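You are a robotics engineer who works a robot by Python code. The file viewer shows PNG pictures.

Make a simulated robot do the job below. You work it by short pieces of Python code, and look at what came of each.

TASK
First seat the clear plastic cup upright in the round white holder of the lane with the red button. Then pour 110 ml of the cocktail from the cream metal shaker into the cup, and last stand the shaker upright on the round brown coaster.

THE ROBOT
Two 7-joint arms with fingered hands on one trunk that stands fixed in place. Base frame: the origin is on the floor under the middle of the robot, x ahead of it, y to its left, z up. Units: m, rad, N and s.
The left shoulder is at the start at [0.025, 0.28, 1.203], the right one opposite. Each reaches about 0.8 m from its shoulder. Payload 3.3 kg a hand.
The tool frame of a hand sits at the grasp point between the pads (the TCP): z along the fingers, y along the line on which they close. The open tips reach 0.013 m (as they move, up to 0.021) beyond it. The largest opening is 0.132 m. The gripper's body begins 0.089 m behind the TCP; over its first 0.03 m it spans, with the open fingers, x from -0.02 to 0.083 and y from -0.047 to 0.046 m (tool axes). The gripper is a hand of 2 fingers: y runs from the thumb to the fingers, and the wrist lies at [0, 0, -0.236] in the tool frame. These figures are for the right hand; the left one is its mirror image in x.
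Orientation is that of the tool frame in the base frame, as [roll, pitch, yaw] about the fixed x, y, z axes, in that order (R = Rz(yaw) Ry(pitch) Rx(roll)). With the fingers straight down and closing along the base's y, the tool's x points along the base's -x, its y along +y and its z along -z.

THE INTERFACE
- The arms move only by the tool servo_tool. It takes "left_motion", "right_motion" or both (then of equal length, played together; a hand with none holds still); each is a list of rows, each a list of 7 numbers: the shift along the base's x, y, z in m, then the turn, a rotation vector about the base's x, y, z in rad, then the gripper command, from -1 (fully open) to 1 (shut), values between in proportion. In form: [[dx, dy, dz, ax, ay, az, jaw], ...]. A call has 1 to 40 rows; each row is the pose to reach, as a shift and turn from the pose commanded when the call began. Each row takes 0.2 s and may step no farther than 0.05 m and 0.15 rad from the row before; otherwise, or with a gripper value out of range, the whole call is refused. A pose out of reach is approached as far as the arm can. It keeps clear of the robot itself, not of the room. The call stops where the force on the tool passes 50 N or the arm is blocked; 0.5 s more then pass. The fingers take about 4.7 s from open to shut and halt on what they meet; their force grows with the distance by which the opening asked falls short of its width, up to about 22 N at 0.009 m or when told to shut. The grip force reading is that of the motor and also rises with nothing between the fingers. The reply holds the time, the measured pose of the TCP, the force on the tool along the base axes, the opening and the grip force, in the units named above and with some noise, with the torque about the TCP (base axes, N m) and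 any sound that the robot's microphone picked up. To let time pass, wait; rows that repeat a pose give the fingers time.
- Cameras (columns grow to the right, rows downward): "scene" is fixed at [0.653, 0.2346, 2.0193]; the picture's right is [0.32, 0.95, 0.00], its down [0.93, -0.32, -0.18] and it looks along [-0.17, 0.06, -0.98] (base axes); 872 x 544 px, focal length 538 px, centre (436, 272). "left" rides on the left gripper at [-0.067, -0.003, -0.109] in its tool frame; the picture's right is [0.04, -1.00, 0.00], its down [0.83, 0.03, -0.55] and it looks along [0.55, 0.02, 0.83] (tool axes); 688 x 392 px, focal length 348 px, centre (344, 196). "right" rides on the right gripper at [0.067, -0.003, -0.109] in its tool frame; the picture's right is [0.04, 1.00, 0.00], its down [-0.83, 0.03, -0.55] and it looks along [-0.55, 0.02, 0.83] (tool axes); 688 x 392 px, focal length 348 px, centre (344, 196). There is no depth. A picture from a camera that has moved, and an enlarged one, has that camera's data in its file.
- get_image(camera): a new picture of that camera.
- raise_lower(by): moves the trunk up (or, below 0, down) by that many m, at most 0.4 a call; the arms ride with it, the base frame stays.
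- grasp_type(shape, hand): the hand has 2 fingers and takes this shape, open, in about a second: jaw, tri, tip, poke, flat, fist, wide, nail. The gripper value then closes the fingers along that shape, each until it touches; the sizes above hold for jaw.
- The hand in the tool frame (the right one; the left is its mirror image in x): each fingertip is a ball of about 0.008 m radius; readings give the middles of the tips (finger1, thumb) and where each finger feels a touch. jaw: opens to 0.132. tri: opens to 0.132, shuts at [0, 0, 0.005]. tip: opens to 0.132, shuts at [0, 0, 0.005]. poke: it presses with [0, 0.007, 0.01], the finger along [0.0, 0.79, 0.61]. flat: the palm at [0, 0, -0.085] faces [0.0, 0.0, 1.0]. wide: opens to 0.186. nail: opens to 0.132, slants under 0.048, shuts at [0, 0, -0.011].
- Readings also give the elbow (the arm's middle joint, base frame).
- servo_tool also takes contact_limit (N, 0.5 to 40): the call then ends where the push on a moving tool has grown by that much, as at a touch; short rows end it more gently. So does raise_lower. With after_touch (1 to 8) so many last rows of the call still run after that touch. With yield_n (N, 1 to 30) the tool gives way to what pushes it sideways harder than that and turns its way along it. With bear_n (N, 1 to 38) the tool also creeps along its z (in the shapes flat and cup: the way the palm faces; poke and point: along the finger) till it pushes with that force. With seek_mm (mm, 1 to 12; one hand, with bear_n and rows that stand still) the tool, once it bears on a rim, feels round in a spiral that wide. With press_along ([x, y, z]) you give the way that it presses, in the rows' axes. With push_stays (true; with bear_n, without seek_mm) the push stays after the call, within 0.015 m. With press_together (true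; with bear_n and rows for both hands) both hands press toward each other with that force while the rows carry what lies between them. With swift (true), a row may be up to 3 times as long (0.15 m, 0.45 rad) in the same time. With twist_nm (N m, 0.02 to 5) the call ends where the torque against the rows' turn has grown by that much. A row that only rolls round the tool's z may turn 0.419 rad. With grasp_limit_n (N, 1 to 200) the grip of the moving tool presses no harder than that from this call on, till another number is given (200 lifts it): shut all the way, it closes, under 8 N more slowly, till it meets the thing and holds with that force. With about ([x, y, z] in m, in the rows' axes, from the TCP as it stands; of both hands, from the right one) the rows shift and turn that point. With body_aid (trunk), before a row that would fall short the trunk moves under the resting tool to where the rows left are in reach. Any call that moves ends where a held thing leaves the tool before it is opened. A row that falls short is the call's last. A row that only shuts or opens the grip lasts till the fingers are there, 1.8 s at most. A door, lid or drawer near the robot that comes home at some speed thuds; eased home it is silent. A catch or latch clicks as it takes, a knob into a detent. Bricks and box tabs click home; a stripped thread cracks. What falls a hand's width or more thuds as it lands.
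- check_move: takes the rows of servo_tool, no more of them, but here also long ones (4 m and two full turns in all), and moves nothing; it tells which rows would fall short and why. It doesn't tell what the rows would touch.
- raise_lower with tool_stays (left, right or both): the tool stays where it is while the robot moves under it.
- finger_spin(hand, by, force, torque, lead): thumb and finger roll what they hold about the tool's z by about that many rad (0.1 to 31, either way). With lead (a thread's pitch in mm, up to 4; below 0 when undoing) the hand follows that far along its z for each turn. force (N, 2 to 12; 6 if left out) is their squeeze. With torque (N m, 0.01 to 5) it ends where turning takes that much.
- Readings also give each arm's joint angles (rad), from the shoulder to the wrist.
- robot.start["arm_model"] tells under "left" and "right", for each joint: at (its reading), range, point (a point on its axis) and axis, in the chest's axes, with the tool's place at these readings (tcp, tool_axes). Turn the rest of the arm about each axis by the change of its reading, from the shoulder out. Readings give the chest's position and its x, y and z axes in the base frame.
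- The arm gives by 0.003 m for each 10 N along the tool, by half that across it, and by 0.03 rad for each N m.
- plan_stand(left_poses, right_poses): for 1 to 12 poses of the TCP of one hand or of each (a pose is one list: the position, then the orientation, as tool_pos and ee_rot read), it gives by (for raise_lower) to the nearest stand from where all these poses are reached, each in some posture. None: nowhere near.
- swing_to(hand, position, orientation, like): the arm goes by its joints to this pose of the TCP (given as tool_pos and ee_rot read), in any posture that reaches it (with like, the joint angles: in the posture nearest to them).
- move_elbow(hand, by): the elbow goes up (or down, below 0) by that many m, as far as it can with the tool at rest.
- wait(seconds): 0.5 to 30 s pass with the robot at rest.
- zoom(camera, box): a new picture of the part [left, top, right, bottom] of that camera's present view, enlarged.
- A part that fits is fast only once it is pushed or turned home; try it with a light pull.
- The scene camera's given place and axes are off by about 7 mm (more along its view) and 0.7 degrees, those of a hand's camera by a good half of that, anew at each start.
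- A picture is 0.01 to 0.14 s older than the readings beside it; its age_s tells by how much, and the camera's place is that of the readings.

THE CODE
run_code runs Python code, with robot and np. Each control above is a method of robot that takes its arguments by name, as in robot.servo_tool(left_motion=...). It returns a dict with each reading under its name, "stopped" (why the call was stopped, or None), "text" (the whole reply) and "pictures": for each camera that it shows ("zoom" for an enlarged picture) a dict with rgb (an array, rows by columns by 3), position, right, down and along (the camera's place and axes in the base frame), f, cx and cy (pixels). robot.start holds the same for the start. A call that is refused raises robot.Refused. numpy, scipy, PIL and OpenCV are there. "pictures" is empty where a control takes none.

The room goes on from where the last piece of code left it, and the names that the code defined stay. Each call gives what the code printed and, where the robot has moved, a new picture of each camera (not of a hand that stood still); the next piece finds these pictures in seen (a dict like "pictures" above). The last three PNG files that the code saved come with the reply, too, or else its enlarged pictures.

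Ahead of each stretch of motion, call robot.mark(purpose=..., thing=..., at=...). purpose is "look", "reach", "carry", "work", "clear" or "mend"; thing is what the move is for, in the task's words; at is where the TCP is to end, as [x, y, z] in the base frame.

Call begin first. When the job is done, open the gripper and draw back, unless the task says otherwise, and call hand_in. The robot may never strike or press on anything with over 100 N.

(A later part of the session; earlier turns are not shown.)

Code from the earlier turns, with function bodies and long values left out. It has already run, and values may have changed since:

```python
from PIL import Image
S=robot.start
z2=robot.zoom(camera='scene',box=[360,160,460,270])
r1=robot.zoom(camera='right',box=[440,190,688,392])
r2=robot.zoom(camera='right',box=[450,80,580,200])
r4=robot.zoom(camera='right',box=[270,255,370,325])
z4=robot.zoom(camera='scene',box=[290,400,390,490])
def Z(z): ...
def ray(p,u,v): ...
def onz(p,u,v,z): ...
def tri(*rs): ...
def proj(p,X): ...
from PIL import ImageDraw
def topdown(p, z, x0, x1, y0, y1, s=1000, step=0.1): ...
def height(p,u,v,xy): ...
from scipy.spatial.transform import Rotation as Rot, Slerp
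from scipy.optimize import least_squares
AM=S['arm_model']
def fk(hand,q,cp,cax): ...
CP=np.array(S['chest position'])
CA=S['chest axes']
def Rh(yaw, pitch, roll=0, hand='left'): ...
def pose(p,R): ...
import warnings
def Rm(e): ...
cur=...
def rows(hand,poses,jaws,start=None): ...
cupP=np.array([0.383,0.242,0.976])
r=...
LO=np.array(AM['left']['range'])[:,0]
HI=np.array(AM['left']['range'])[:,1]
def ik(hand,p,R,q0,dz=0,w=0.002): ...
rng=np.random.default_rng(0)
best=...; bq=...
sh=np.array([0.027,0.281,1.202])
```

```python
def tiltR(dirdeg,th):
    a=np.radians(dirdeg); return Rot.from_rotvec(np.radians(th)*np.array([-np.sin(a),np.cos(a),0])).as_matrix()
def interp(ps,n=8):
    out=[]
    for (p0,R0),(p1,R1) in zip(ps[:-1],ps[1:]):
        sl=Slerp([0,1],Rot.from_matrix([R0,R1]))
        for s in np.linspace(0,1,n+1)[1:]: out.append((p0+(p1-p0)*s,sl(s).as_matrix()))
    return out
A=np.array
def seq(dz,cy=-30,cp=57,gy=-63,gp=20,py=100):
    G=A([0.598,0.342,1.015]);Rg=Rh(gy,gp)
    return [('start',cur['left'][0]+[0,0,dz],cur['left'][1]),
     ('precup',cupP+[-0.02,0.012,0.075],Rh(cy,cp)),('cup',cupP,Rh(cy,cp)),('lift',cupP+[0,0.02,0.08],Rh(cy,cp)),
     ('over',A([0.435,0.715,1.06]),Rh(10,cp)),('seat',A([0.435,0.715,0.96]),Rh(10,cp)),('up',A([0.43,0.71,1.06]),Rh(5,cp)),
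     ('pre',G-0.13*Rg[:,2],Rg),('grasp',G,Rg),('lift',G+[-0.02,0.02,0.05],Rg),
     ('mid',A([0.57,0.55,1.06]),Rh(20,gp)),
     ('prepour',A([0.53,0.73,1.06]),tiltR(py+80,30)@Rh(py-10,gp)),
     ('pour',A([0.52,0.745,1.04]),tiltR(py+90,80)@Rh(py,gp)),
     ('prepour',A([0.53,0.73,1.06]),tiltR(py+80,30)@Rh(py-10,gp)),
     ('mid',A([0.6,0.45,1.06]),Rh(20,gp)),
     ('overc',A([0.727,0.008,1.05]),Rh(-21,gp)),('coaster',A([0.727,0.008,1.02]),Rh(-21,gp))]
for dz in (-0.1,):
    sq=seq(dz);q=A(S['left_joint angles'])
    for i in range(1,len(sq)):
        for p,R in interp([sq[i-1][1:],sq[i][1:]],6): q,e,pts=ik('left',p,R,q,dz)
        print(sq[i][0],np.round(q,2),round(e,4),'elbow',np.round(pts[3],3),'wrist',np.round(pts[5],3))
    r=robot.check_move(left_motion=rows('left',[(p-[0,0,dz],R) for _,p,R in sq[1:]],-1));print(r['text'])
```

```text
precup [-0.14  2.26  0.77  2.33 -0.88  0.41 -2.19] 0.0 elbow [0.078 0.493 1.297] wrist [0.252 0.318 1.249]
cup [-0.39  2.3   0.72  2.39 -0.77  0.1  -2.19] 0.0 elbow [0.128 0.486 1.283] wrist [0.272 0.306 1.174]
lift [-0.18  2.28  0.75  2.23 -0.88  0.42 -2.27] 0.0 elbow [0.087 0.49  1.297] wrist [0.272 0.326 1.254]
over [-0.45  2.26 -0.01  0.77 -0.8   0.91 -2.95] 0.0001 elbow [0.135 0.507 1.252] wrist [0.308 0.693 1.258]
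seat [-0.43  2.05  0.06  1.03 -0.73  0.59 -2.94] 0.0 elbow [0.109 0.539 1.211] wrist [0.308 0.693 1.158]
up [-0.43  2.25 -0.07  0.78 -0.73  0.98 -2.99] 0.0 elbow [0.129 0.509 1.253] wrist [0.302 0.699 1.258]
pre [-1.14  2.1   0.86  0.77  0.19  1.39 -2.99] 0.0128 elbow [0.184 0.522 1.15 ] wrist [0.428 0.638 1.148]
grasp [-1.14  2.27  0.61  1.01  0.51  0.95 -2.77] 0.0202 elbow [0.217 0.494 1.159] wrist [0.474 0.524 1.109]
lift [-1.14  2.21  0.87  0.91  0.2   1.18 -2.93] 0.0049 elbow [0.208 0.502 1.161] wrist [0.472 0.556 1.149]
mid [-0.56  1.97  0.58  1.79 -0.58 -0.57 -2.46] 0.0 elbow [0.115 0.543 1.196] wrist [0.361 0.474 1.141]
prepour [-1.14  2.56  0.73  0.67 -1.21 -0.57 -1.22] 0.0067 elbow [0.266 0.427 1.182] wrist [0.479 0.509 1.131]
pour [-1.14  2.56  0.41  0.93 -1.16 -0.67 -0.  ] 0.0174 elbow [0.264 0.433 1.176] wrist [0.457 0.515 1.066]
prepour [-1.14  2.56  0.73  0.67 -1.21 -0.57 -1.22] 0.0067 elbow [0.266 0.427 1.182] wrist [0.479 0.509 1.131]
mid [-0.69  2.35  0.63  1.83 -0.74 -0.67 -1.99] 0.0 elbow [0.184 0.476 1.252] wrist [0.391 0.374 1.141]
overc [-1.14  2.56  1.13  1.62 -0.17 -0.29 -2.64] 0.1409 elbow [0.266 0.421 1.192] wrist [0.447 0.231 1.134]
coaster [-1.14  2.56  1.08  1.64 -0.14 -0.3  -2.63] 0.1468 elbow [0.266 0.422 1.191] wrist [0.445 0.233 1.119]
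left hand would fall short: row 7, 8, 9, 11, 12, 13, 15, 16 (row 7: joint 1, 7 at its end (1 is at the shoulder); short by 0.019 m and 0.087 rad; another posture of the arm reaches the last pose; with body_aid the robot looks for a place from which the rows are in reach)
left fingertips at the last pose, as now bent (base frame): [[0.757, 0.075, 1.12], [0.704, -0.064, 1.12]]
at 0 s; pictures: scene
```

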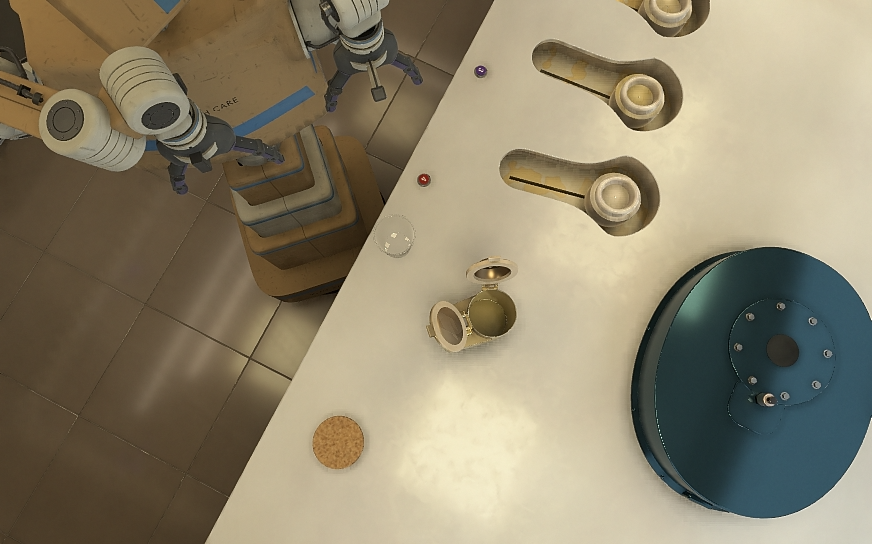

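```python
def allik(p,R,dz,n=40,hand='left'):
    out=[]
    for k in range(n):
        q0=rng.uniform(LO,HI)
        q,e,pts=ik(hand,p,R,q0,dz,w=0.0005)
        if e<0.001 and not any(np.abs(q-o[0]).max()<0.25 for o in out): out.append((q,pts))
    return sorted(out,key=lambda o:o[0][2])
sq=seq(-0.1)
for nm in ('grasp','pre','pour','coaster','cup'):
    _,p,R=[s for s in sq if s[0]==nm][0]
    print(nm)
    for q,pts in allik(p,R,-0.1,60): print('  ',np.round(q,2),np.round(pts[3],3))
```

```text
grasp
   [ 1.75  0.82 -2.2   0.71  0.47  1.19 -2.78] [0.241 0.478 1.119]
   [ 1.65  0.75 -2.19  0.51  0.79  1.25 -2.5 ] [0.254 0.463 1.098]
   [ 1.77  0.84 -2.12  0.78  0.22  1.18 -2.99] [0.236 0.483 1.125]
   [ 1.51  0.62 -1.97  0.18  0.91  1.46 -2.36] [0.276 0.429 1.069]
   [ 1.77  0.85 -1.96  0.78 -0.16  1.18  2.99] [0.236 0.483 1.127]
   [ 1.74  0.66 -1.79  0.39 -0.87  1.31  2.37] [0.271 0.437 1.131]
   [ 1.74  0.78 -1.79  0.64 -0.63  1.21  2.61] [0.249 0.467 1.129]
   [ 1.47  0.19  1.04  0.68  0.54 -2.   -0.46] [0.306 0.361 1.08 ]
   [ 1.66  0.4   1.09  0.13  0.9  -1.7  -0.82] [0.282 0.419 1.131]
   [ 1.46  0.51  1.34  0.05 -0.88 -1.64  0.76] [0.265 0.447 1.077]
pre
   [ 1.85  0.84 -2.11  0.33 -0.4   1.66  2.77] [0.234 0.482 1.142]
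   [ 1.67  0.84 -1.92  0.24  0.44  1.72 -2.76] [0.238 0.481 1.108]
   [ 1.66  0.59  1.01  0.26  0.43 -2.   -0.41] [0.252 0.463 1.132]
   [ 1.62  0.71  1.31  0.04 -0.37 -1.87  0.32] [0.227 0.492 1.114]
pour
   [ 1.84  0.54 -2.56  0.65 -1.16 -0.72 -0.15] [0.28  0.419 1.14 ]
   [ 1.6   0.92 -1.62  0.97 -0.59 -1.42 -1.11] [0.224 0.496 1.101]
   [ 1.51  0.96 -1.53  1.03 -0.28 -1.47 -1.41] [0.214 0.504 1.087]
   [ 1.39  0.96 -1.45  1.04  0.25 -1.47 -1.89] [0.212 0.504 1.066]
   [ 1.26  0.86 -1.3   0.92  0.75 -1.38 -2.39] [0.226 0.485 1.041]
   [ 1.15  0.61 -0.75  0.69  1.13 -0.94 -2.99] [0.259 0.432 1.012]
   [ 1.15  0.38 -0.06  0.68  1.14 -0.36  2.84] [0.282 0.387 1.011]
   [ 1.17  0.29  0.23  0.74  1.06 -0.14  2.64] [0.289 0.37  1.012]
   [1.2  0.17 0.58 0.85 0.9  0.09 2.38] [0.297 0.347 1.015]
   [1.28 0.06 0.95 0.96 0.63 0.26 2.07] [0.305 0.321 1.029]
   [ 1.44 -0.03  1.43  1.05  0.19  0.37  1.65] [0.314 0.3   1.062]
   [ 1.65  0.01  1.99  1.02 -0.36  0.34  1.15] [0.316 0.309 1.107]
   [ 1.79  0.17  2.55  0.88 -0.84  0.14  0.66] [0.308 0.346 1.135]
coaster
   [ 1.98 -0.18 -2.56  0.87 -0.19 -0.14 -1.98] [0.297 0.213 1.186]
   [ 1.71  0.   -1.71  0.82 -0.42 -0.35 -2.81] [0.315 0.254 1.13 ]
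   [ 1.51  0.01 -1.22  0.82 -0.44 -0.52  2.99] [0.316 0.257 1.088]
   [ 1.26 -0.12 -0.61  0.85 -0.28 -0.73  2.26] [0.304 0.23  1.03 ]
   [ 1.19 -0.22 -0.39  0.87 -0.15 -0.78  1.94] [0.295 0.209 1.015]
   [ 1.14 -0.39 -0.07  0.87  0.07 -0.8   1.42] [0.279 0.168 1.009]
cup
   [ 2.83  0.77 -2.56  2.39 -0.66  0.1  -2.19] [0.119 0.474 1.301]
   [ 2.49  0.97 -2.03  2.39 -1.05  0.1  -2.19] [0.151 0.507 1.24 ]
   [ 2.16  1.01 -1.58  2.39 -1.3   0.09 -2.2 ] [0.176 0.513 1.197]
   [ 1.94  1.   -1.3   2.39 -1.46  0.09 -2.2 ] [0.192 0.511 1.171]
   [-0.2   2.55  0.32  2.39 -0.38  0.1  -2.19] [0.105 0.435 1.338]
   [-0.34  2.34  0.64  2.39 -0.71  0.1  -2.19] [0.123 0.479 1.294]
   [-0.53  2.21  0.94  2.39 -0.94  0.1  -2.19] [0.141 0.5   1.257]
   [-0.71  2.16  1.19  2.39 -1.1   0.1  -2.2 ] [0.156 0.509 1.231]
   [ 2.78 -0.39  2.46  2.39  1.02  0.1  -2.17] [0.15  0.187 1.349]
at 0 s; pictures: none, as the robot has not moved
```

```python
def Rb(yaw,pitch): return Rh(yaw,pitch,180)
def seq2(dz,cy=0,cp=65,gy=-64,gp=15,py=100,hy=20):
    G=A([0.598,0.342,1.015]);Rg=Rb(gy,gp)
    return [('precup',cupP+[-0.04,0.0,0.12],Rb(cy,cp)),('cup',cupP,Rb(cy,cp)),('lift',cupP+[0,0.02,0.08],Rb(cy,cp)),
     ('over',A([0.435,0.715,1.06]),Rb(hy,cp)),('seat',A([0.435,0.715,0.96]),Rb(hy,cp)),('up',A([0.42,0.70,1.06]),Rb(hy-5,cp)),
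     ('pre',G-0.11*Rg[:,2],Rg),('grasp',G,Rg),('lift',G+[-0.02,0.02,0.05],Rg),
     ('mid',A([0.57,0.55,1.06]),Rb(20,gp)),
     ('prepour',A([0.53,0.73,1.06]),tiltR(py+80,30)@Rb(py-10,gp)),
     ('pour',A([0.52,0.745,1.04]),tiltR(py+90,80)@Rb(py,gp)),
     ('prepour',A([0.53,0.73,1.06]),tiltR(py+80,30)@Rb(py-10,gp)),
     ('mid',A([0.6,0.45,1.06]),Rb(20,gp)),
     ('overc',A([0.727,0.008,1.05]),Rb(-21,gp)),('coaster',A([0.727,0.008,1.02]),Rb(-21,gp))]
dz=-0.1
sq=seq2(dz)
qs=A(S['left_joint angles'])
for cy,cp in ((0,65),(-20,65),(20,70),(0,75)):
  print(cy,cp)
  for q,pts in allik(cupP+[-0.04,0,0.12],Rb(cy,cp),dz,40):
    path=A([fk('left',qs+(q-qs)*s,CP+[0,0,dz],CA)[0] for s in np.linspace(0,1,11)])
    print('  ',np.round(q,2),np.round(pts[3],3),'mid',np.round(path[5],2),'min',np.round(path.min(0),2),'max',np.round(path.max(0),2))
```

```text
0 65
   [ 2.73  0.64 -1.77  2.15 -1.46  0.59  1.49] [0.134 0.432 1.327] mid [0.27 0.31 1.09] min [0.19 0.21 1.08] max [0.34 0.35 1.12]
   [-0.21  2.56  1.09  2.17 -1.21  0.64  1.52] [0.097 0.421 1.349] mid [0.27 0.27 1.1 ] min [0.19 0.24 1.1 ] max [0.34 0.29 1.11]
   [-0.41  2.5   1.37  2.15 -1.46  0.59  1.49] [0.134 0.432 1.327] mid [0.27 0.27 1.1 ] min [0.19 0.24 1.1 ] max [0.34 0.29 1.11]
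-20 65
   [ 2.96  0.71 -2.12  2.16 -1.11  0.66  1.14] [0.088 0.453 1.33 ] mid [0.27 0.29 1.1 ] min [0.19 0.19 1.08] max [0.34 0.35 1.12]
   [ 2.66  0.78 -1.68  2.14 -1.46  0.6   1.1 ] [0.138 0.466 1.299] mid [0.27 0.32 1.1 ] min [0.19 0.22 1.09] max [0.34 0.36 1.12]
   [-0.08  2.49  0.85  2.17 -0.96  0.68  1.16] [0.068 0.441 1.343] mid [0.27 0.27 1.1 ] min [0.19 0.24 1.1 ] max [0.34 0.29 1.11]
20 70
   [ 2.96  0.39 -2.18  2.03 -1.18  0.77  1.78] [0.098 0.371 1.371] mid [0.27 0.26 1.11] min [0.19 0.16 1.07] max [0.34 0.34 1.12]
   [ 2.78  0.46 -1.92  2.   -1.46  0.7   1.73] [0.136 0.387 1.351] mid [0.27 0.29 1.1 ] min [0.19 0.19 1.07] max [0.34 0.35 1.12]
0 75
   [ 2.74  0.55 -1.91  1.94 -1.46  0.75  1.31] [0.141 0.41  1.338] mid [0.27 0.3  1.1 ] min [0.19 0.2  1.08] max [0.34 0.35 1.12]
at 0 s; pictures: none, as the robot has not moved
```

```python
for cy,cp in ((0,65),(-15,65),(-25,60),(0,75),(-10,70)):
  print(cy,cp)
  for q,pts in allik(cupP+[0,0,0.1],Rb(cy,cp),0,40):
    if q[0]<1: continue
    path=A([fk('left',qs+(q-qs)*s,CP,CA)[0] for s in np.linspace(0,1,11)])
    print('  ',np.round(q,2),np.round(pts[3],3),'mid',np.round(path[5],2),'min',np.round(path.min(0),2),'max',np.round(path.max(0),2))
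sq=seq2(dz,cy=-10,cp=70);q=A([2.6,0.8,-2.1,2.2,-1.1,0.3,1.2])
for i in range(1,len(sq)):
    for p,R in interp([sq[i-1][1:],sq[i][1:]],6): q,e,pts=ik('left',p,R,q,dz)
    print(sq[i][0],np.round(q,2),round(e,4),'elbow',np.round(pts[3],3),'wrist',np.round(pts[5],3))
```

```text
0 65
   [ 2.29  0.67 -1.71  2.3  -1.46  0.17  1.62] [0.216 0.441 1.356] mid [0.29 0.33 1.13] min [0.19 0.22 1.07] max [0.38 0.37 1.21]
-15 65
   [ 2.84  0.51 -2.56  2.31 -0.65  0.22  1.32] [0.132 0.41  1.442] mid [0.31 0.24 1.16] min [0.19 0.13 1.07] max [0.38 0.34 1.21]
   [ 2.48  0.75 -1.99  2.3  -1.17  0.19  1.29] [0.179 0.462 1.373] mid [0.3  0.31 1.14] min [0.19 0.21 1.08] max [0.38 0.36 1.21]
   [ 2.19  0.8  -1.59  2.3  -1.46  0.17  1.28] [0.21  0.47  1.328] mid [0.29 0.34 1.13] min [0.19 0.23 1.07] max [0.38 0.37 1.21]
-25 60
   [ 2.83  0.67 -2.56  2.37 -0.65  0.13  1.09] [0.124 0.451 1.419] mid [0.31 0.26 1.15] min [0.19 0.15 1.07] max [0.38 0.35 1.21]
   [ 2.59  0.85 -2.16  2.37 -0.99  0.13  1.08] [0.152 0.485 1.37 ] mid [0.3  0.31 1.14] min [0.19 0.2  1.08] max [0.38 0.36 1.21]
   [ 2.31  0.92 -1.77  2.37 -1.25  0.12  1.07] [0.177 0.497 1.328] mid [0.3  0.34 1.13] min [0.19 0.23 1.08] max [0.38 0.37 1.21]
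   [ 2.06  0.93 -1.43  2.36 -1.46  0.11  1.07] [0.199 0.497 1.294] mid [0.29 0.36 1.13] min [0.19 0.24 1.08] max [0.38 0.38 1.21]
0 75
   [ 2.75  0.39 -2.48  2.13 -0.76  0.46  1.55] [0.156 0.376 1.446] mid [0.3  0.24 1.16] min [0.19 0.13 1.06] max [0.38 0.34 1.21]
   [ 2.29  0.63 -1.76  2.08 -1.46  0.34  1.44] [0.222 0.43  1.359] mid [0.3  0.32 1.14] min [0.19 0.22 1.07] max [0.38 0.36 1.21]
-10 70
   [ 2.75  0.51 -2.43  2.23 -0.79  0.33  1.39] [0.15  0.406 1.435] mid [0.3  0.25 1.16] min [0.19 0.14 1.07] max [0.38 0.34 1.21]
   [ 2.24  0.72 -1.67  2.2  -1.46  0.25  1.32] [0.216 0.452 1.343] mid [0.29 0.33 1.13] min [0.19 0.22 1.07] max [0.38 0.37 1.21]
cup [ 2.54  0.65 -2.09  2.21 -1.12  0.3   1.35] 0.0 elbow [0.181 0.438 1.294] wrist [0.303 0.256 1.198]
lift [ 2.72  0.66 -2.08  2.04 -1.24  0.55  1.16] 0.0 elbow [0.143 0.44  1.317] wrist [0.303 0.276 1.278]
over [ 2.37  0.81 -2.56  0.36 -1.43  0.58 -0.18] 0.0324 elbow [0.192 0.482 1.234] wrist [0.33  0.653 1.261]
seat [ 2.12  0.86 -2.56  0.34 -1.26  0.71 -0.1 ] 0.0096 elbow [0.21  0.492 1.183] wrist [0.35  0.677 1.177]
up [ 2.46  0.86 -2.56  0.48 -1.46  0.55 -0.23] 0.0259 elbow [0.174 0.491 1.241] wrist [0.32  0.653 1.264]
pre [ 1.72  0.83 -1.94  0.3  -0.34  1.66 -0.37] 0.0002 elbow [0.241 0.478 1.119] wrist [0.451 0.642 1.105]
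grasp [ 1.66  0.78 -1.71  0.6  -0.55  1.27 -0.51] 0.0 elbow [0.251 0.467 1.113] wrist [0.498 0.547 1.076]
lift [ 1.81  0.86 -1.78  0.67 -0.63  1.29 -0.5 ] 0.0 elbow [0.232 0.484 1.142] wrist [0.478 0.567 1.126]
mid [ 1.72  1.37 -1.51  1.83 -0.6  -0.74  0.35] 0.0 elbow [0.11  0.561 1.114] wrist [0.356 0.472 1.121]
prepour [ 1.57  0.84 -1.28  0.86 -0.59 -1.47  0.9 ] 0.0 elbow [0.239 0.481 1.105] wrist [0.499 0.502 1.113]
pour [ 1.47  0.87 -1.52  0.89 -0.04 -1.5   1.52] 0.0 elbow [0.232 0.486 1.077] wrist [0.5   0.51  1.051]
prepour [ 1.57  0.84 -1.28  0.86 -0.59 -1.47  0.91] 0.0 elbow [0.239 0.481 1.106] wrist [0.499 0.502 1.113]
mid [ 1.47  1.06 -1.12  1.85 -0.94 -1.04  0.54] 0.0 elbow [0.19  0.523 1.093] wrist [0.386 0.372 1.121]
overc [ 1.59  0.06 -1.41  0.9  -0.37 -0.49  0.02] 0.0 elbow [0.317 0.27  1.106] wrist [0.514 0.09  1.111]
coaster [ 1.54  0.06 -1.45  0.91 -0.29 -0.5   0.01] 0.0 elbow [0.317 0.272 1.089] wrist [0.514 0.09  1.081]
at 0 s; pictures: none, as the robot has not moved
```

```python
LAST={}
def upd(r,show=True):
    LAST.update(r)
    for h in ('left','right'):
        if h+'_tool_pos' in r: cur[h]=(A(r[h+'_tool_pos']),Rm(r[h+'_ee_rot']))
    if show: print(r['text'])
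    return r
Rc=Rb(-20,60)
q,e,pts=ik('left',cupP+[0,0,0.1],Rc,A([2.35,0.87,-1.85,2.37,-1.2,0.1,1.2]),0);print(q,e)
robot.mark(purpose='reach',thing='clear plastic cup',at=[float(a) for a in cupP])
ps=pose(cupP+[0,0,0.1],Rc)
r=upd(robot.swing_to(hand='left',position=ps[:3],orientation=ps[3:],like=[float(a) for a in q]))
```

```text
[ 2.3795  0.8699 -1.8467  2.3847 -1.2279  0.0995  1.2074] 1.0951687781751193e-06
Traceback (most recent call last):
  File "code14", line 13, in <module>
    r=upd(robot.swing_to(hand='left',position=ps[:3],orientation=ps[3:],like=[float(a) for a in q]))
          ~~~~~~~~~~~~~~^^^^^^^^^^^^^^^^^^^^^^^^^^^^^^^^^^^^^^^^^^^^^^^^^^^^^^^^^^^^^^^^^^^^^^^^^^^
Refused: it found no way there; nothing moved
at 0 s; pictures: scene
```

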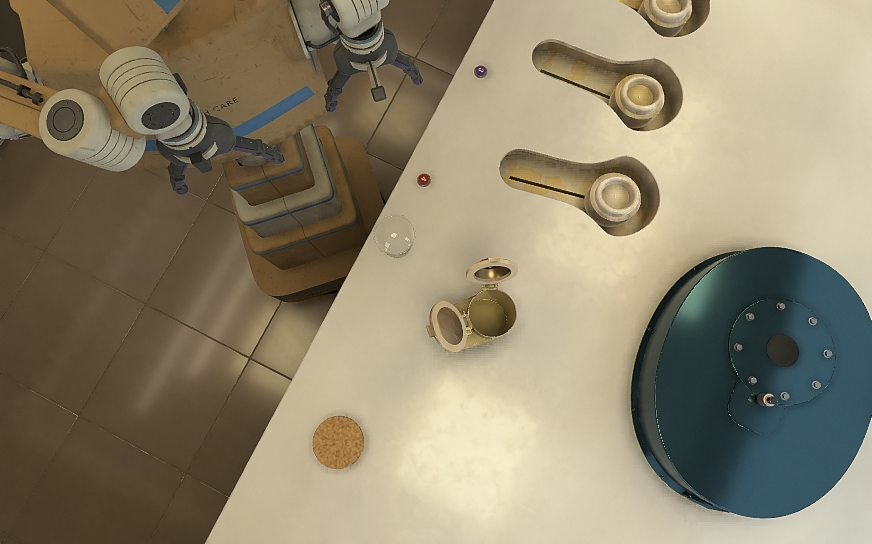

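```python
print(robot.plan_stand(left_poses=[ps])['text'])
print(robot.check_move(left_motion=rows('left',[(cupP+[0,0,0.1],Rc)],-1))['text'])
_,_,rp=fk('right',S['right_joint angles'],CP,CA)
for s in np.linspace(0,1,11):
    t,R,pts=fk('left',qs+(q-qs)*s,CP,CA)
    print(round(s,1),'tcp',np.round(t,3),'wrist',np.round(pts[5],3),'j5',np.round(pts[4],3),'elbow',np.round(pts[3],3),'cam',np.round(t+R@[-0.08,0,-0.11],3),'tips',np.round(t+R@[0,0.08,0],2),np.round(t+R@[0,-0.08,0],2))
```

```text
by: 0.0
every row is in reach
left fingertips at the last pose, as now bent (base frame): [[0.359, 0.171, 1.074], [0.41, 0.311, 1.074]]
0.0 tcp [0.193 0.286 1.208] wrist [0.193 0.286 1.445] j5 [0.128 0.266 1.465] elbow [0.008 0.426 1.456] cam [0.273 0.286 1.319] tips [0.19 0.37 1.21] [0.19 0.21 1.21]
0.1 tcp [0.212 0.328 1.21 ] wrist [0.172 0.362 1.44 ] j5 [0.11  0.336 1.462] elbow [-0.032  0.471  1.418] cam [0.264 0.381 1.324] tips [0.18 0.4  1.19] [0.25 0.26 1.23]
0.2 tcp [0.227 0.358 1.198] wrist [0.158 0.423 1.414] j5 [0.097 0.399 1.441] elbow [-0.053  0.509  1.368] cam [0.245 0.451 1.296] tips [0.17 0.4  1.17] [0.29 0.31 1.23]
0.3 tcp [0.247 0.371 1.176] wrist [0.159 0.463 1.375] j5 [0.098 0.445 1.407] elbow [-0.052  0.54   1.315] cam [0.234 0.485 1.248] tips [0.18 0.39 1.14] [0.32 0.35 1.21]
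0.4 tcp [0.271 0.362 1.152] wrist [0.176 0.478 1.335] j5 [0.115 0.471 1.371] elbow [-0.031  0.561  1.268] cam [0.236 0.485 1.198] tips [0.2  0.35 1.12] [0.34 0.37 1.18]
0.5 tcp [0.297 0.335 1.131] wrist [0.204 0.468 1.303] j5 [0.145 0.474 1.341] elbow [0.007 0.572 1.234] cam [0.246 0.457 1.16 ] tips [0.22 0.31 1.11] [0.37 0.36 1.15]
0.6 tcp [0.32  0.297 1.115] wrist [0.234 0.438 1.284] j5 [0.179 0.455 1.324] elbow [0.055 0.572 1.219] cam [0.257 0.415 1.138] tips [0.25 0.26 1.11] [0.39 0.33 1.12]
0.7 tcp [0.337 0.259 1.101] wrist [0.258 0.396 1.277] j5 [0.208 0.421 1.321] elbow [0.103 0.562 1.226] cam [0.263 0.369 1.13 ] tips [0.27 0.21 1.11] [0.4 0.3 1.1]
0.8 tcp [0.349 0.231 1.088] wrist [0.271 0.35  1.277] j5 [0.227 0.377 1.325] elbow [0.144 0.544 1.252] cam [0.264 0.329 1.129] tips [0.29 0.18 1.1 ] [0.41 0.29 1.08]
0.9 tcp [0.363 0.224 1.077] wrist [0.275 0.31  1.279] j5 [0.235 0.332 1.333] elbow [0.171 0.518 1.294] cam [0.263 0.299 1.13 ] tips [0.32 0.16 1.09] [0.41 0.29 1.07]
1.0 tcp [0.383 0.242 1.076] wrist [0.272 0.282 1.281] j5 [0.233 0.294 1.338] elbow [0.178 0.486 1.344] cam [0.266 0.285 1.131] tips [0.36 0.17 1.08] [0.41 0.32 1.08]
at 0 s; pictures: scene
```

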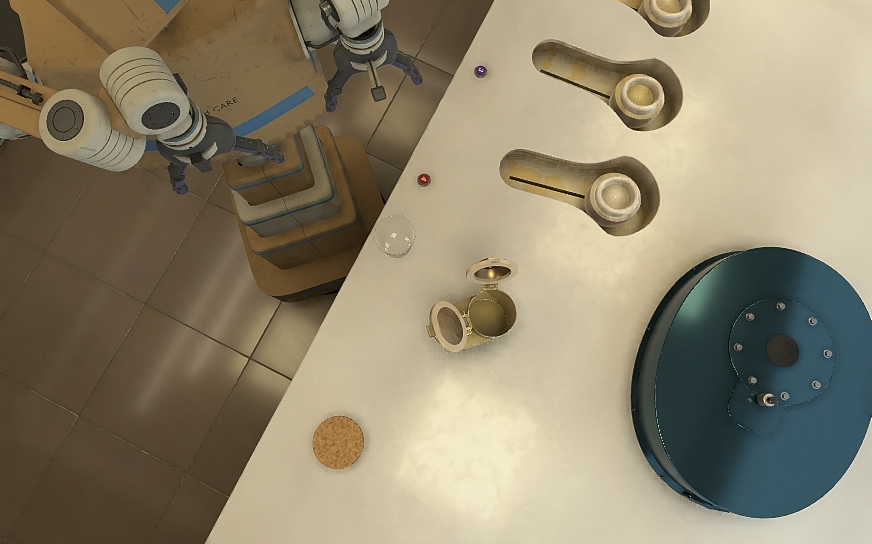

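```python
done=False
for cy,cp,h,q3 in ((-20,60,0.1,-2.2),(-20,65,0.1,-2.0),(-20,60,0.13,-2.0),(-25,65,0.13,-2.0),(-20,65,0.16,-2.0)):
    Rc=Rb(cy,cp)
    q,e,pts=ik('left',cupP+[0,0,h],Rc,A([2.5,0.8,q3,2.3,-1.1,0.1,1.2]),0)
    ps=pose(cupP+[0,0,h],Rc)
    try:
        r=upd(robot.swing_to(hand='left',position=ps[:3],orientation=ps[3:],like=[float(a) for a in q]));print(cy,cp,h,q);done=True;break
    except robot.Refused as ex: print(cy,cp,h,np.round(q,2),ex)
```

```text
-20 60 0.1 [ 2.57  0.82 -2.11  2.39 -1.04  0.1   1.21] it found no way there; nothing moved
-20 65 0.1 [ 2.49  0.79 -2.02  2.29 -1.13  0.21  1.17] it found no way there; nothing moved
-20 60 0.13 [ 2.57  0.83 -1.98  2.34 -1.14  0.21  1.19] it found no way there; nothing moved
-25 65 0.13 [ 2.55  0.81 -1.99  2.23 -1.15  0.33  1.03] it found no way there; nothing moved
-20 65 0.16 [ 2.62  0.76 -1.97  2.17 -1.2   0.41  1.11] it found no way there; nothing moved
at 0 s; pictures: scene
```

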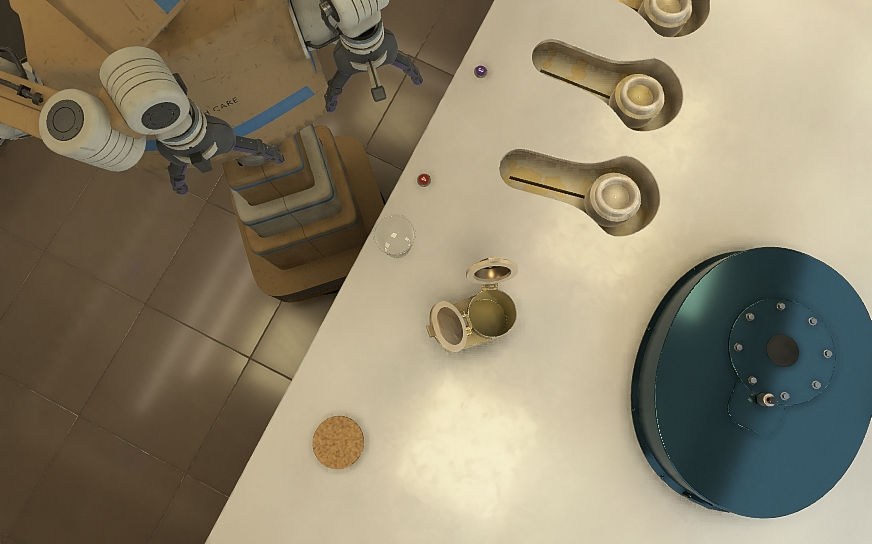

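```python
cmd={h:(cur[h][0].copy(),cur[h][1].copy()) for h in cur}
def ease(n):
    t=np.arange(1,n+1)/n
    return 0.5-0.5*np.cos(np.pi*t)
def line(p1,R1,n=None,start=None,v=0.04,w=0.13):
    p0,R0=start or cmd['left'];p1=A(p1,float)
    rv=Rot.from_matrix(R1@R0.T).as_rotvec()
    if n is None: n=max(3,int(np.ceil(np.pi/2*max(np.linalg.norm(p1-p0)/v,np.linalg.norm(rv)/w))))
    return [(p0+(p1-p0)*s,Rot.from_rotvec(rv*s).as_matrix()@R0) for s in ease(n)]
def chk(poses,jaw=-1):
    t=robot.check_move(left_motion=rows('left',poses,jaw,cmd['left']))['text'];print(t);return t.startswith('every')
def go(poses,jaw,show=True,**kw):
    r=upd(robot.servo_tool(left_motion=rows('left',poses,jaw,cmd['left']),**kw),False)
    if r['stopped'] or np.linalg.norm(cur['left'][0]-poses[-1][0])>0.008: cmd['left']=(cur['left'][0].copy(),cur['left'][1].copy());print('RESYNC',r['stopped'])
    else: cmd['left']=(A(poses[-1][0]).copy(),poses[-1][1].copy())
    if show: brief(r)
    return r
def brief(r): print('\n'.join(l for l in r['text'].split('\n') if not l.startswith('right_')))
Rc=Rb(-20,60)
full=Slerp([0,1],Rot.from_matrix([cur['left'][1],Rc]))
print(Rot.from_matrix(Rc@cur['left'][1].T).as_rotvec())
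path=line([0.265,0.285,1.17],full(0.25).as_matrix())
if chk(path):
    r=go(path,-1)
    q,e,pts=ik('left',cupP+[0,0,0.1],Rc,A([2.4,0.87,-1.95,2.37,-1.15,0.1,1.2]),0)
    ps=pose(cupP+[0,0,0.1],Rc)
    qs=A(r['left_joint angles'])
    pth=A([fk('left',qs+(q-qs)*s,CP,CA)[0] for s in np.linspace(0,1,11)]);print(pth)
    if pth[:,0].max()<0.40:
        try:
            r=upd(robot.swing_to(hand='left',position=ps[:3],orientation=ps[3:],like=[float(a) for a in q]),False);brief(r)
            cmd['left']=(cur['left'][0].copy(),cur['left'][1].copy())
        except robot.Refused as ex: print(ex)
```

```text
[-0.7245  0.1294  2.7042]
every row is in reach
left fingertips at the last pose, as now bent (base frame): [[0.218, 0.34, 1.156], [0.311, 0.226, 1.179]]
t: 2.9
left_tool_pos: [0.2643, 0.284, 1.1722]
left_ee_rot: [-2.982, -0.087, -2.471]
left_contact_force: [0.1, 0.6, 1.1]
left_torque: [0.01, -0.01, 0.01]
left_width: 0.1319
left_grasp_force: 0.1
left_shape: jaw
left_fingertips: [[-0.001, 0.0735, 0.0052], [0.0001, -0.0748, 0.0062]]
left_joint angles: [-0.051, 2.398, 0.771, 2.14, -1.148, 1.047, -1.18]
left_elbow: [0.0604, 0.4644, 1.4284]
left joints allow a turn about the tool's z of: [1.745, -4.189]
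trunk travel left (down, up): [-0.484, 0.277]
chest position: [0.0079, 0.0031, 1.2015]
chest axes: [[0.9997, -0.0001, -0.026], [0.0, 1.0, -0.0018], [0.026, 0.0018, 0.9997]]
[[0.2622 0.2835 1.1742]
 [0.274  0.3314 1.1769]
 [0.2819 0.3613 1.1659]
 [0.2933 0.3682 1.1461]
 [0.3095 0.3521 1.1254]
 [0.327  0.3184 1.1091]
 [0.3407 0.2765 1.0979]
 [0.3491 0.2381 1.0887]
 [0.3555 0.2145 1.0793]
 [0.3657 0.2144 1.0723]
 [0.383  0.242  1.076 ]]
it found no way there; nothing moved
at 3 s; pictures: scene, left
```

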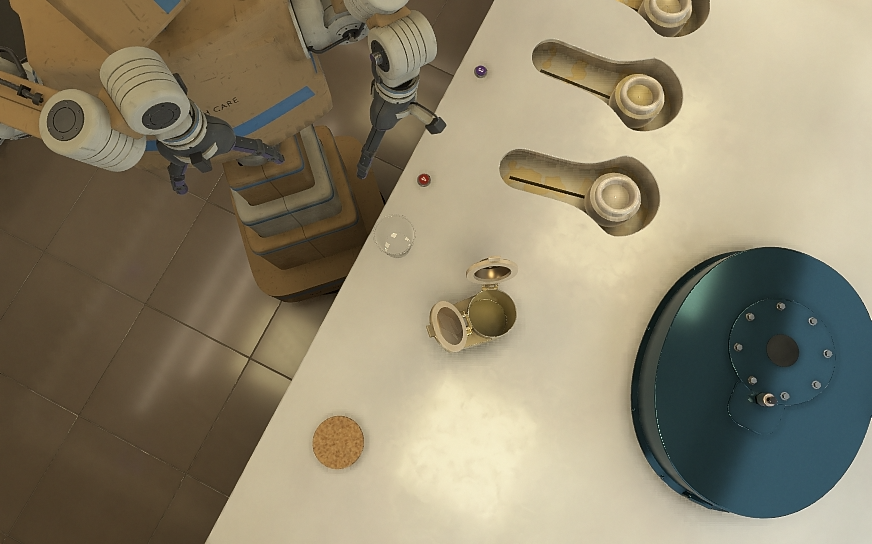

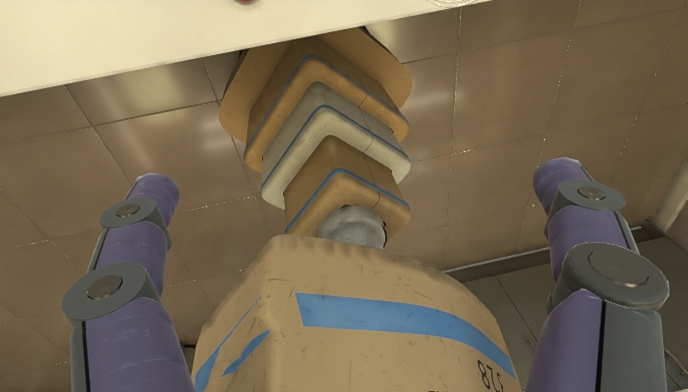

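```python
import time
qs=A(LAST['left_joint angles'])
done=False
cands=[(-20,75,cupP+[0,0,0.13]),(-40,65,cupP+[-0.03,0.03,0.14]),(-50,60,cupP+[-0.05,0.06,0.14]),(-60,60,cupP+[-0.05,0.09,0.16]),(-70,70,cupP+[-0.08,0.09,0.17])]
for cy,cp,pp in cands:
  for q3 in (-2.1,-1.6):
    R_=Rb(cy,cp)
    q,e,pts=ik('left',pp,R_,A([2.5,0.8,q3,2.1,-1.1,0.3,0.8]),0)
    ps=pose(pp,R_)
    pth=A([fk('left',qs+(q-qs)*s,CP,CA)[0] for s in np.linspace(0,1,11)])
    t0=time.time()
    try:
        r=upd(robot.swing_to(hand='left',position=ps[:3],orientation=ps[3:],like=[float(a) for a in q]),False);brief(r);print(cy,cp,pp,q);done=True
        cmd['left']=(cur['left'][0].copy(),cur['left'][1].copy());break
    except robot.Refused as ex: print(cy,cp,pp,np.round(q,2),round(e,4),pth.min(0),pth.max(0),ex,round(time.time()-t0,1))
  if done:break
```

```text
-20 75 [0.383 0.242 1.106] [ 2.55  0.64 -2.05  2.04 -1.2   0.5   1.04] 0.0 [0.2622 0.1873 1.0951] [0.383  0.3569 1.184 ] it found no way there; nothing moved 1.6
-20 75 [0.383 0.242 1.106] [ 2.4   0.68 -1.83  2.02 -1.38  0.45  1.01] 0.0 [0.2622 0.2095 1.0958] [0.383  0.3653 1.1841] it found no way there; nothing moved 1.5
t: 7.2
left_tool_pos: [0.3525, 0.2717, 1.1163]
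left_ee_rot: [3.138, -0.438, -0.695]
left_contact_force: [-0.1, -0.4, 0.5]
left_torque: [-0.01, 0.02, -0.03]
left_width: 0.1319
left_grasp_force: 0.1
left_shape: jaw
left_fingertips: [[-0.001, 0.0735, 0.0052], [0.0001, -0.0748, 0.0062]]
left_joint angles: [2.621, 1.019, -1.967, 2.262, -1.218, 0.478, 0.66]
left_elbow: [0.124, 0.5147, 1.3489]
trunk travel left (down, up): [-0.484, 0.277]
chest position: [0.0089, 0.0023, 1.2032]
chest axes: [[0.9997, -0.0001, -0.026], [0.0, 1.0, -0.0021], [0.026, 0.0021, 0.9997]]
-40 65 [0.353 0.272 1.116] [ 2.6702  1.0017 -2.0527  2.2502 -1.1696  0.4782  0.6476]
at 7 s; pictures: scene, left
```

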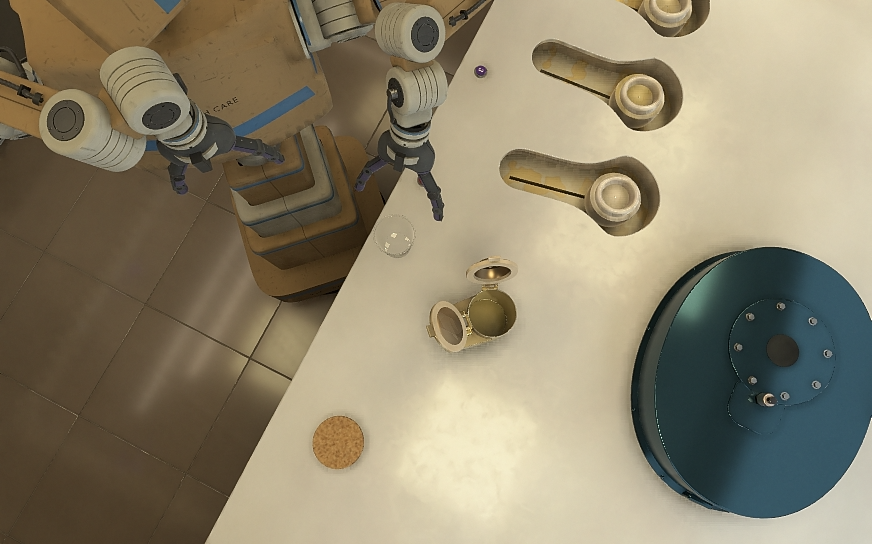

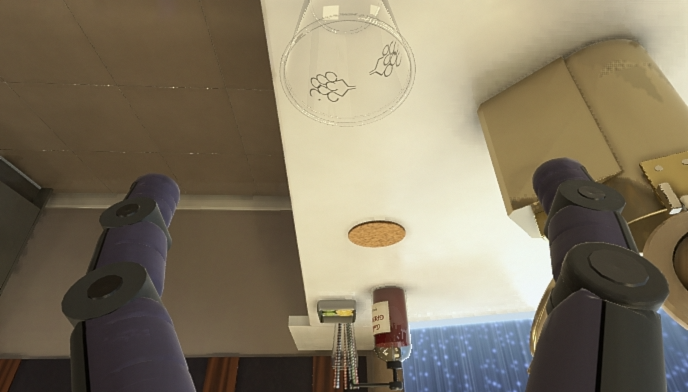

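```python
L1=seen['left'];SC1=seen['scene'];pose1=cur['left']
def zs(cam,box,name):
    z=Z(robot.zoom(camera=cam,box=box));Image.fromarray(z['rgb']).save(name);return z
l1=zs('left',[260,0,440,135],'a0.png')
l2=zs('left',[460,20,688,260],'a1.png')
l3=zs('left',[320,205,435,265],'a2.png')
```

```text
at 7 s; pictures: a0.png, a1.png, a2.png
```

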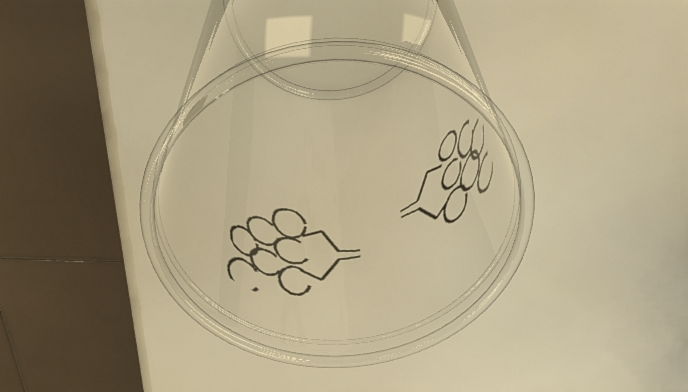

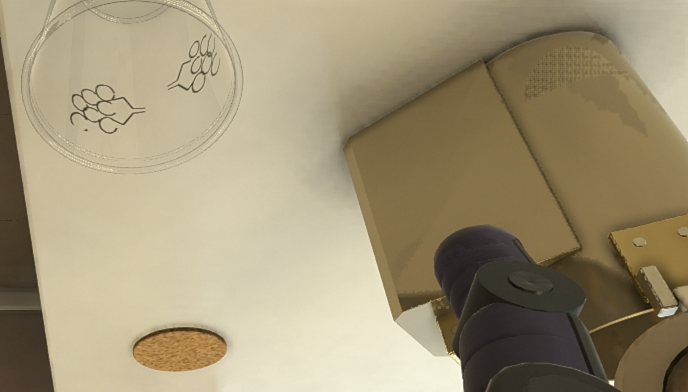

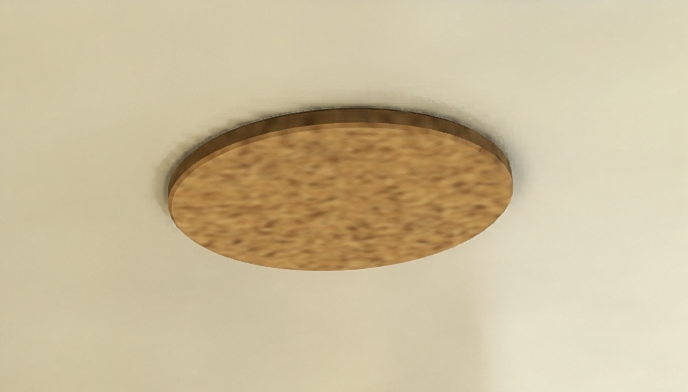

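```python
def circ_res(c,obs):
    res=[]
    th=np.linspace(0,2*np.pi,721)
    X=np.stack([c[0]+c[3]*np.cos(th),c[1]+c[3]*np.sin(th),np.full_like(th,c[2])],-1)
    for p,pts in obs:
        uv=proj(p,X);dist=np.linalg.norm(A(c[:3])-p['position'])
        for u in pts:
            d=np.linalg.norm(uv[:-1]-u,axis=1);i=d.argmin();t=uv[i+1]-uv[i-1 if i else -2];t/=np.linalg.norm(t)
            res.append(((u[0]-uv[i,0])*t[1]-(u[1]-uv[i,1])*t[0])/p['f']*dist)
    return A(res)
def fitc(obs,c0,z=None):
    if z is None:
        s=least_squares(lambda c:circ_res(c,obs),c0,diff_step=1e-4);return s.x,np.abs(s.fun).max()
    s=least_squares(lambda c:circ_res([c[0],c[1],z,c[2]],obs),[c0[0],c0[1],c0[3]],diff_step=1e-4);return A([s.x[0],s.x[1],z,s.x[2]]),np.abs(s.fun).max()
o_rim_s=(Z(z2),[(254,369),(465,369),(359,267),(359,473)])
o_rim_l=(l1,[(140,203),(535,203),(337,38),(337,367)])
o_rim_r=(Z(r2),[(225,255),(469,195),(380,116),(300,328)])
print(fitc([o_rim_s,o_rim_l,o_rim_r],[0.383,0.242,1.0,0.04]))
print(fitc([o_rim_l,o_rim_r],[0.383,0.242,1.0,0.04]))
print(fitc([o_rim_l,o_rim_s],[0.383,0.242,1.0,0.04]))
for o in (o_rim_s,o_rim_l,o_rim_r): print(fitc([o],[0.383,0.242,1.0,0.04],0.997))
o_bot_s=(Z(z2),[(309,420),(438,420),(373,357),(375,484)])
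o_bot_l=(l1,[(333,99),(224,10),(250,68),(420,63)])
o_bot_r=(Z(r2),[(190,148),(326,118),(272,69),(243,196)])
print(fitc([o_bot_s,o_bot_l,o_bot_r],[0.383,0.242,0.91,0.03]))
for o in (o_bot_s,o_bot_l,o_bot_r): print(fitc([o],[0.383,0.242,1.0,0.03],0.91))
o_co_s=(Z(z4),[(271,260),(581,255),(428,97),(422,419)])
o_co_l=(l3,[(168,208),(513,186),(355,122),(325,271)])
o_co_r=(Z(r4),[(185,192),(483,195),(333,92),(335,297)])
print(fitc([o_co_s,o_co_l,o_co_r],[0.727,0.008,0.91,0.05]))
for o in (o_co_s,o_co_l,o_co_r): print(fitc([o],[0.727,0.008,0.91,0.05],0.912))
print('block near corner bottom',tri(ray(l2,349,140),ray(Z(r1),284,61)),'top',tri(ray(l2,396,321),ray(Z(r1),328,183)))
for uv in [(349,140),(485,60),(570,32),(610,38)]: print(onz(l2,*uv,0.906))
print(height(l2,581,247,onz(l2,485,60,0.906)))
```

```text
(array([0.3854, 0.2434, 1.0043, 0.0421]), np.float64(0.004694043028969688))
(array([0.3854, 0.2446, 1.0044, 0.0422]), np.float64(0.004287023318496969))
(array([0.3875, 0.2429, 1.0055, 0.0425]), np.float64(0.004118251826604731))
(array([0.3842, 0.2403, 0.997 , 0.0417]), np.float64(8.857222684472634e-05))
(array([0.3942, 0.2402, 0.997 , 0.0455]), np.float64(0.00044624906040348274))
(array([0.3851, 0.2469, 0.997 , 0.0422]), np.float64(0.00015608256434520697))
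(array([0.3857, 0.2429, 0.9153, 0.0284]), np.float64(0.006267132017418601))
(array([0.3845, 0.2396, 0.91  , 0.0277]), np.float64(0.0001321271907744993))
(array([0.3909, 0.2447, 0.91  , 0.0311]), np.float64(0.0008107838994507128))
(array([0.3835, 0.2451, 0.91  , 0.0281]), np.float64(7.21023948671596e-05))
(array([0.727 , 0.01  , 0.9232, 0.0507]), np.float64(0.00564327513710128))
(array([0.7281, 0.0052, 0.912 , 0.0507]), np.float64(2.4837186949636608e-05))
(array([ 0.7575, -0.0066,  0.912 ,  0.0538]), np.float64(0.00040182210384750446))
(array([0.7321, 0.0102, 0.912 , 0.0509]), np.float64(8.621296698683345e-05))
block near corner bottom (array([0.556 , 0.2762, 0.9194]), [0.0055, 0.0055]) top (array([0.567 , 0.27  , 1.0427]), [0.0043, 0.0043])
[0.5784 0.2736 0.906 ]
[0.5718 0.358  0.906 ]
[0.5841 0.3978 0.906 ]
[0.6039 0.4138 0.906 ]
[0.5718 0.3568 1.0378]
at 7 s; pictures: none, as the robot has not moved
```

```python
def tips(hand):
    p,R=cur[hand];return A([p+R@A(t) for t in LAST[hand+'_fingertips']])
def overlay(p,circles=(),pts=(),balls=(),name='a0.png',scale=1):
    im=Image.fromarray(p['rgb']).copy()
    if scale!=1: im=im.resize((int(im.width*scale),int(im.height*scale)),Image.BICUBIC)
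    d=ImageDraw.Draw(im)
    for c in circles:
        th=np.linspace(0,2*np.pi,49)
        for u,v in proj(p,np.stack([c[0]+c[3]*np.cos(th),c[1]+c[3]*np.sin(th),np.full_like(th,c[2])],-1))*scale: d.ellipse([u-.7,v-.7,u+.7,v+.7],fill=(255,0,0))
    for X in pts:
        u,v=proj(p,X)[0]*scale;d.ellipse([u-1.5,v-1.5,u+1.5,v+1.5],fill=(0,255,0))
    for X,r_ in balls:
        a=X-p['position'];D=np.linalg.norm(a);a/=D;e1=np.cross(a,[0.3,0.5,0.1]);e1/=np.linalg.norm(e1);e2=np.cross(a,e1)
        for t in np.linspace(0,6.28,24):
            u,v=proj(p,X+r_*(np.cos(t)*e1+np.sin(t)*e2))[0]*scale;d.ellipse([u-.7,v-.7,u+.7,v+.7],fill=(0,255,0))
    im.save(name)
s1=Z(robot.zoom(camera='scene',box=[340,150,460,240]))
s2=Z(robot.zoom(camera='scene',box=[160,125,300,210]))
overlay(s1,balls=[(t,0.008) for t in tips('left')],name='a0.png');print(proj(s1,tips('left')))
overlay(s2,balls=[(t,0.008) for t in tips('right')],name='a1.png');print(proj(s2,tips('right')))
overlay(L1,balls=[(t,0.008) for t in tips('left')],name='a2.png',scale=2);print(proj(L1,tips('left'))*2)
```

```text
[[206.7989 198.5092]
 [678.844  380.7139]]
[[754.8602 198.4207]
 [157.5417 385.3755]]
[[ 302.8608  364.5255]
 [1083.093   338.369 ]]
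at 7 s; pictures: a0.png, a1.png, a2.png
```

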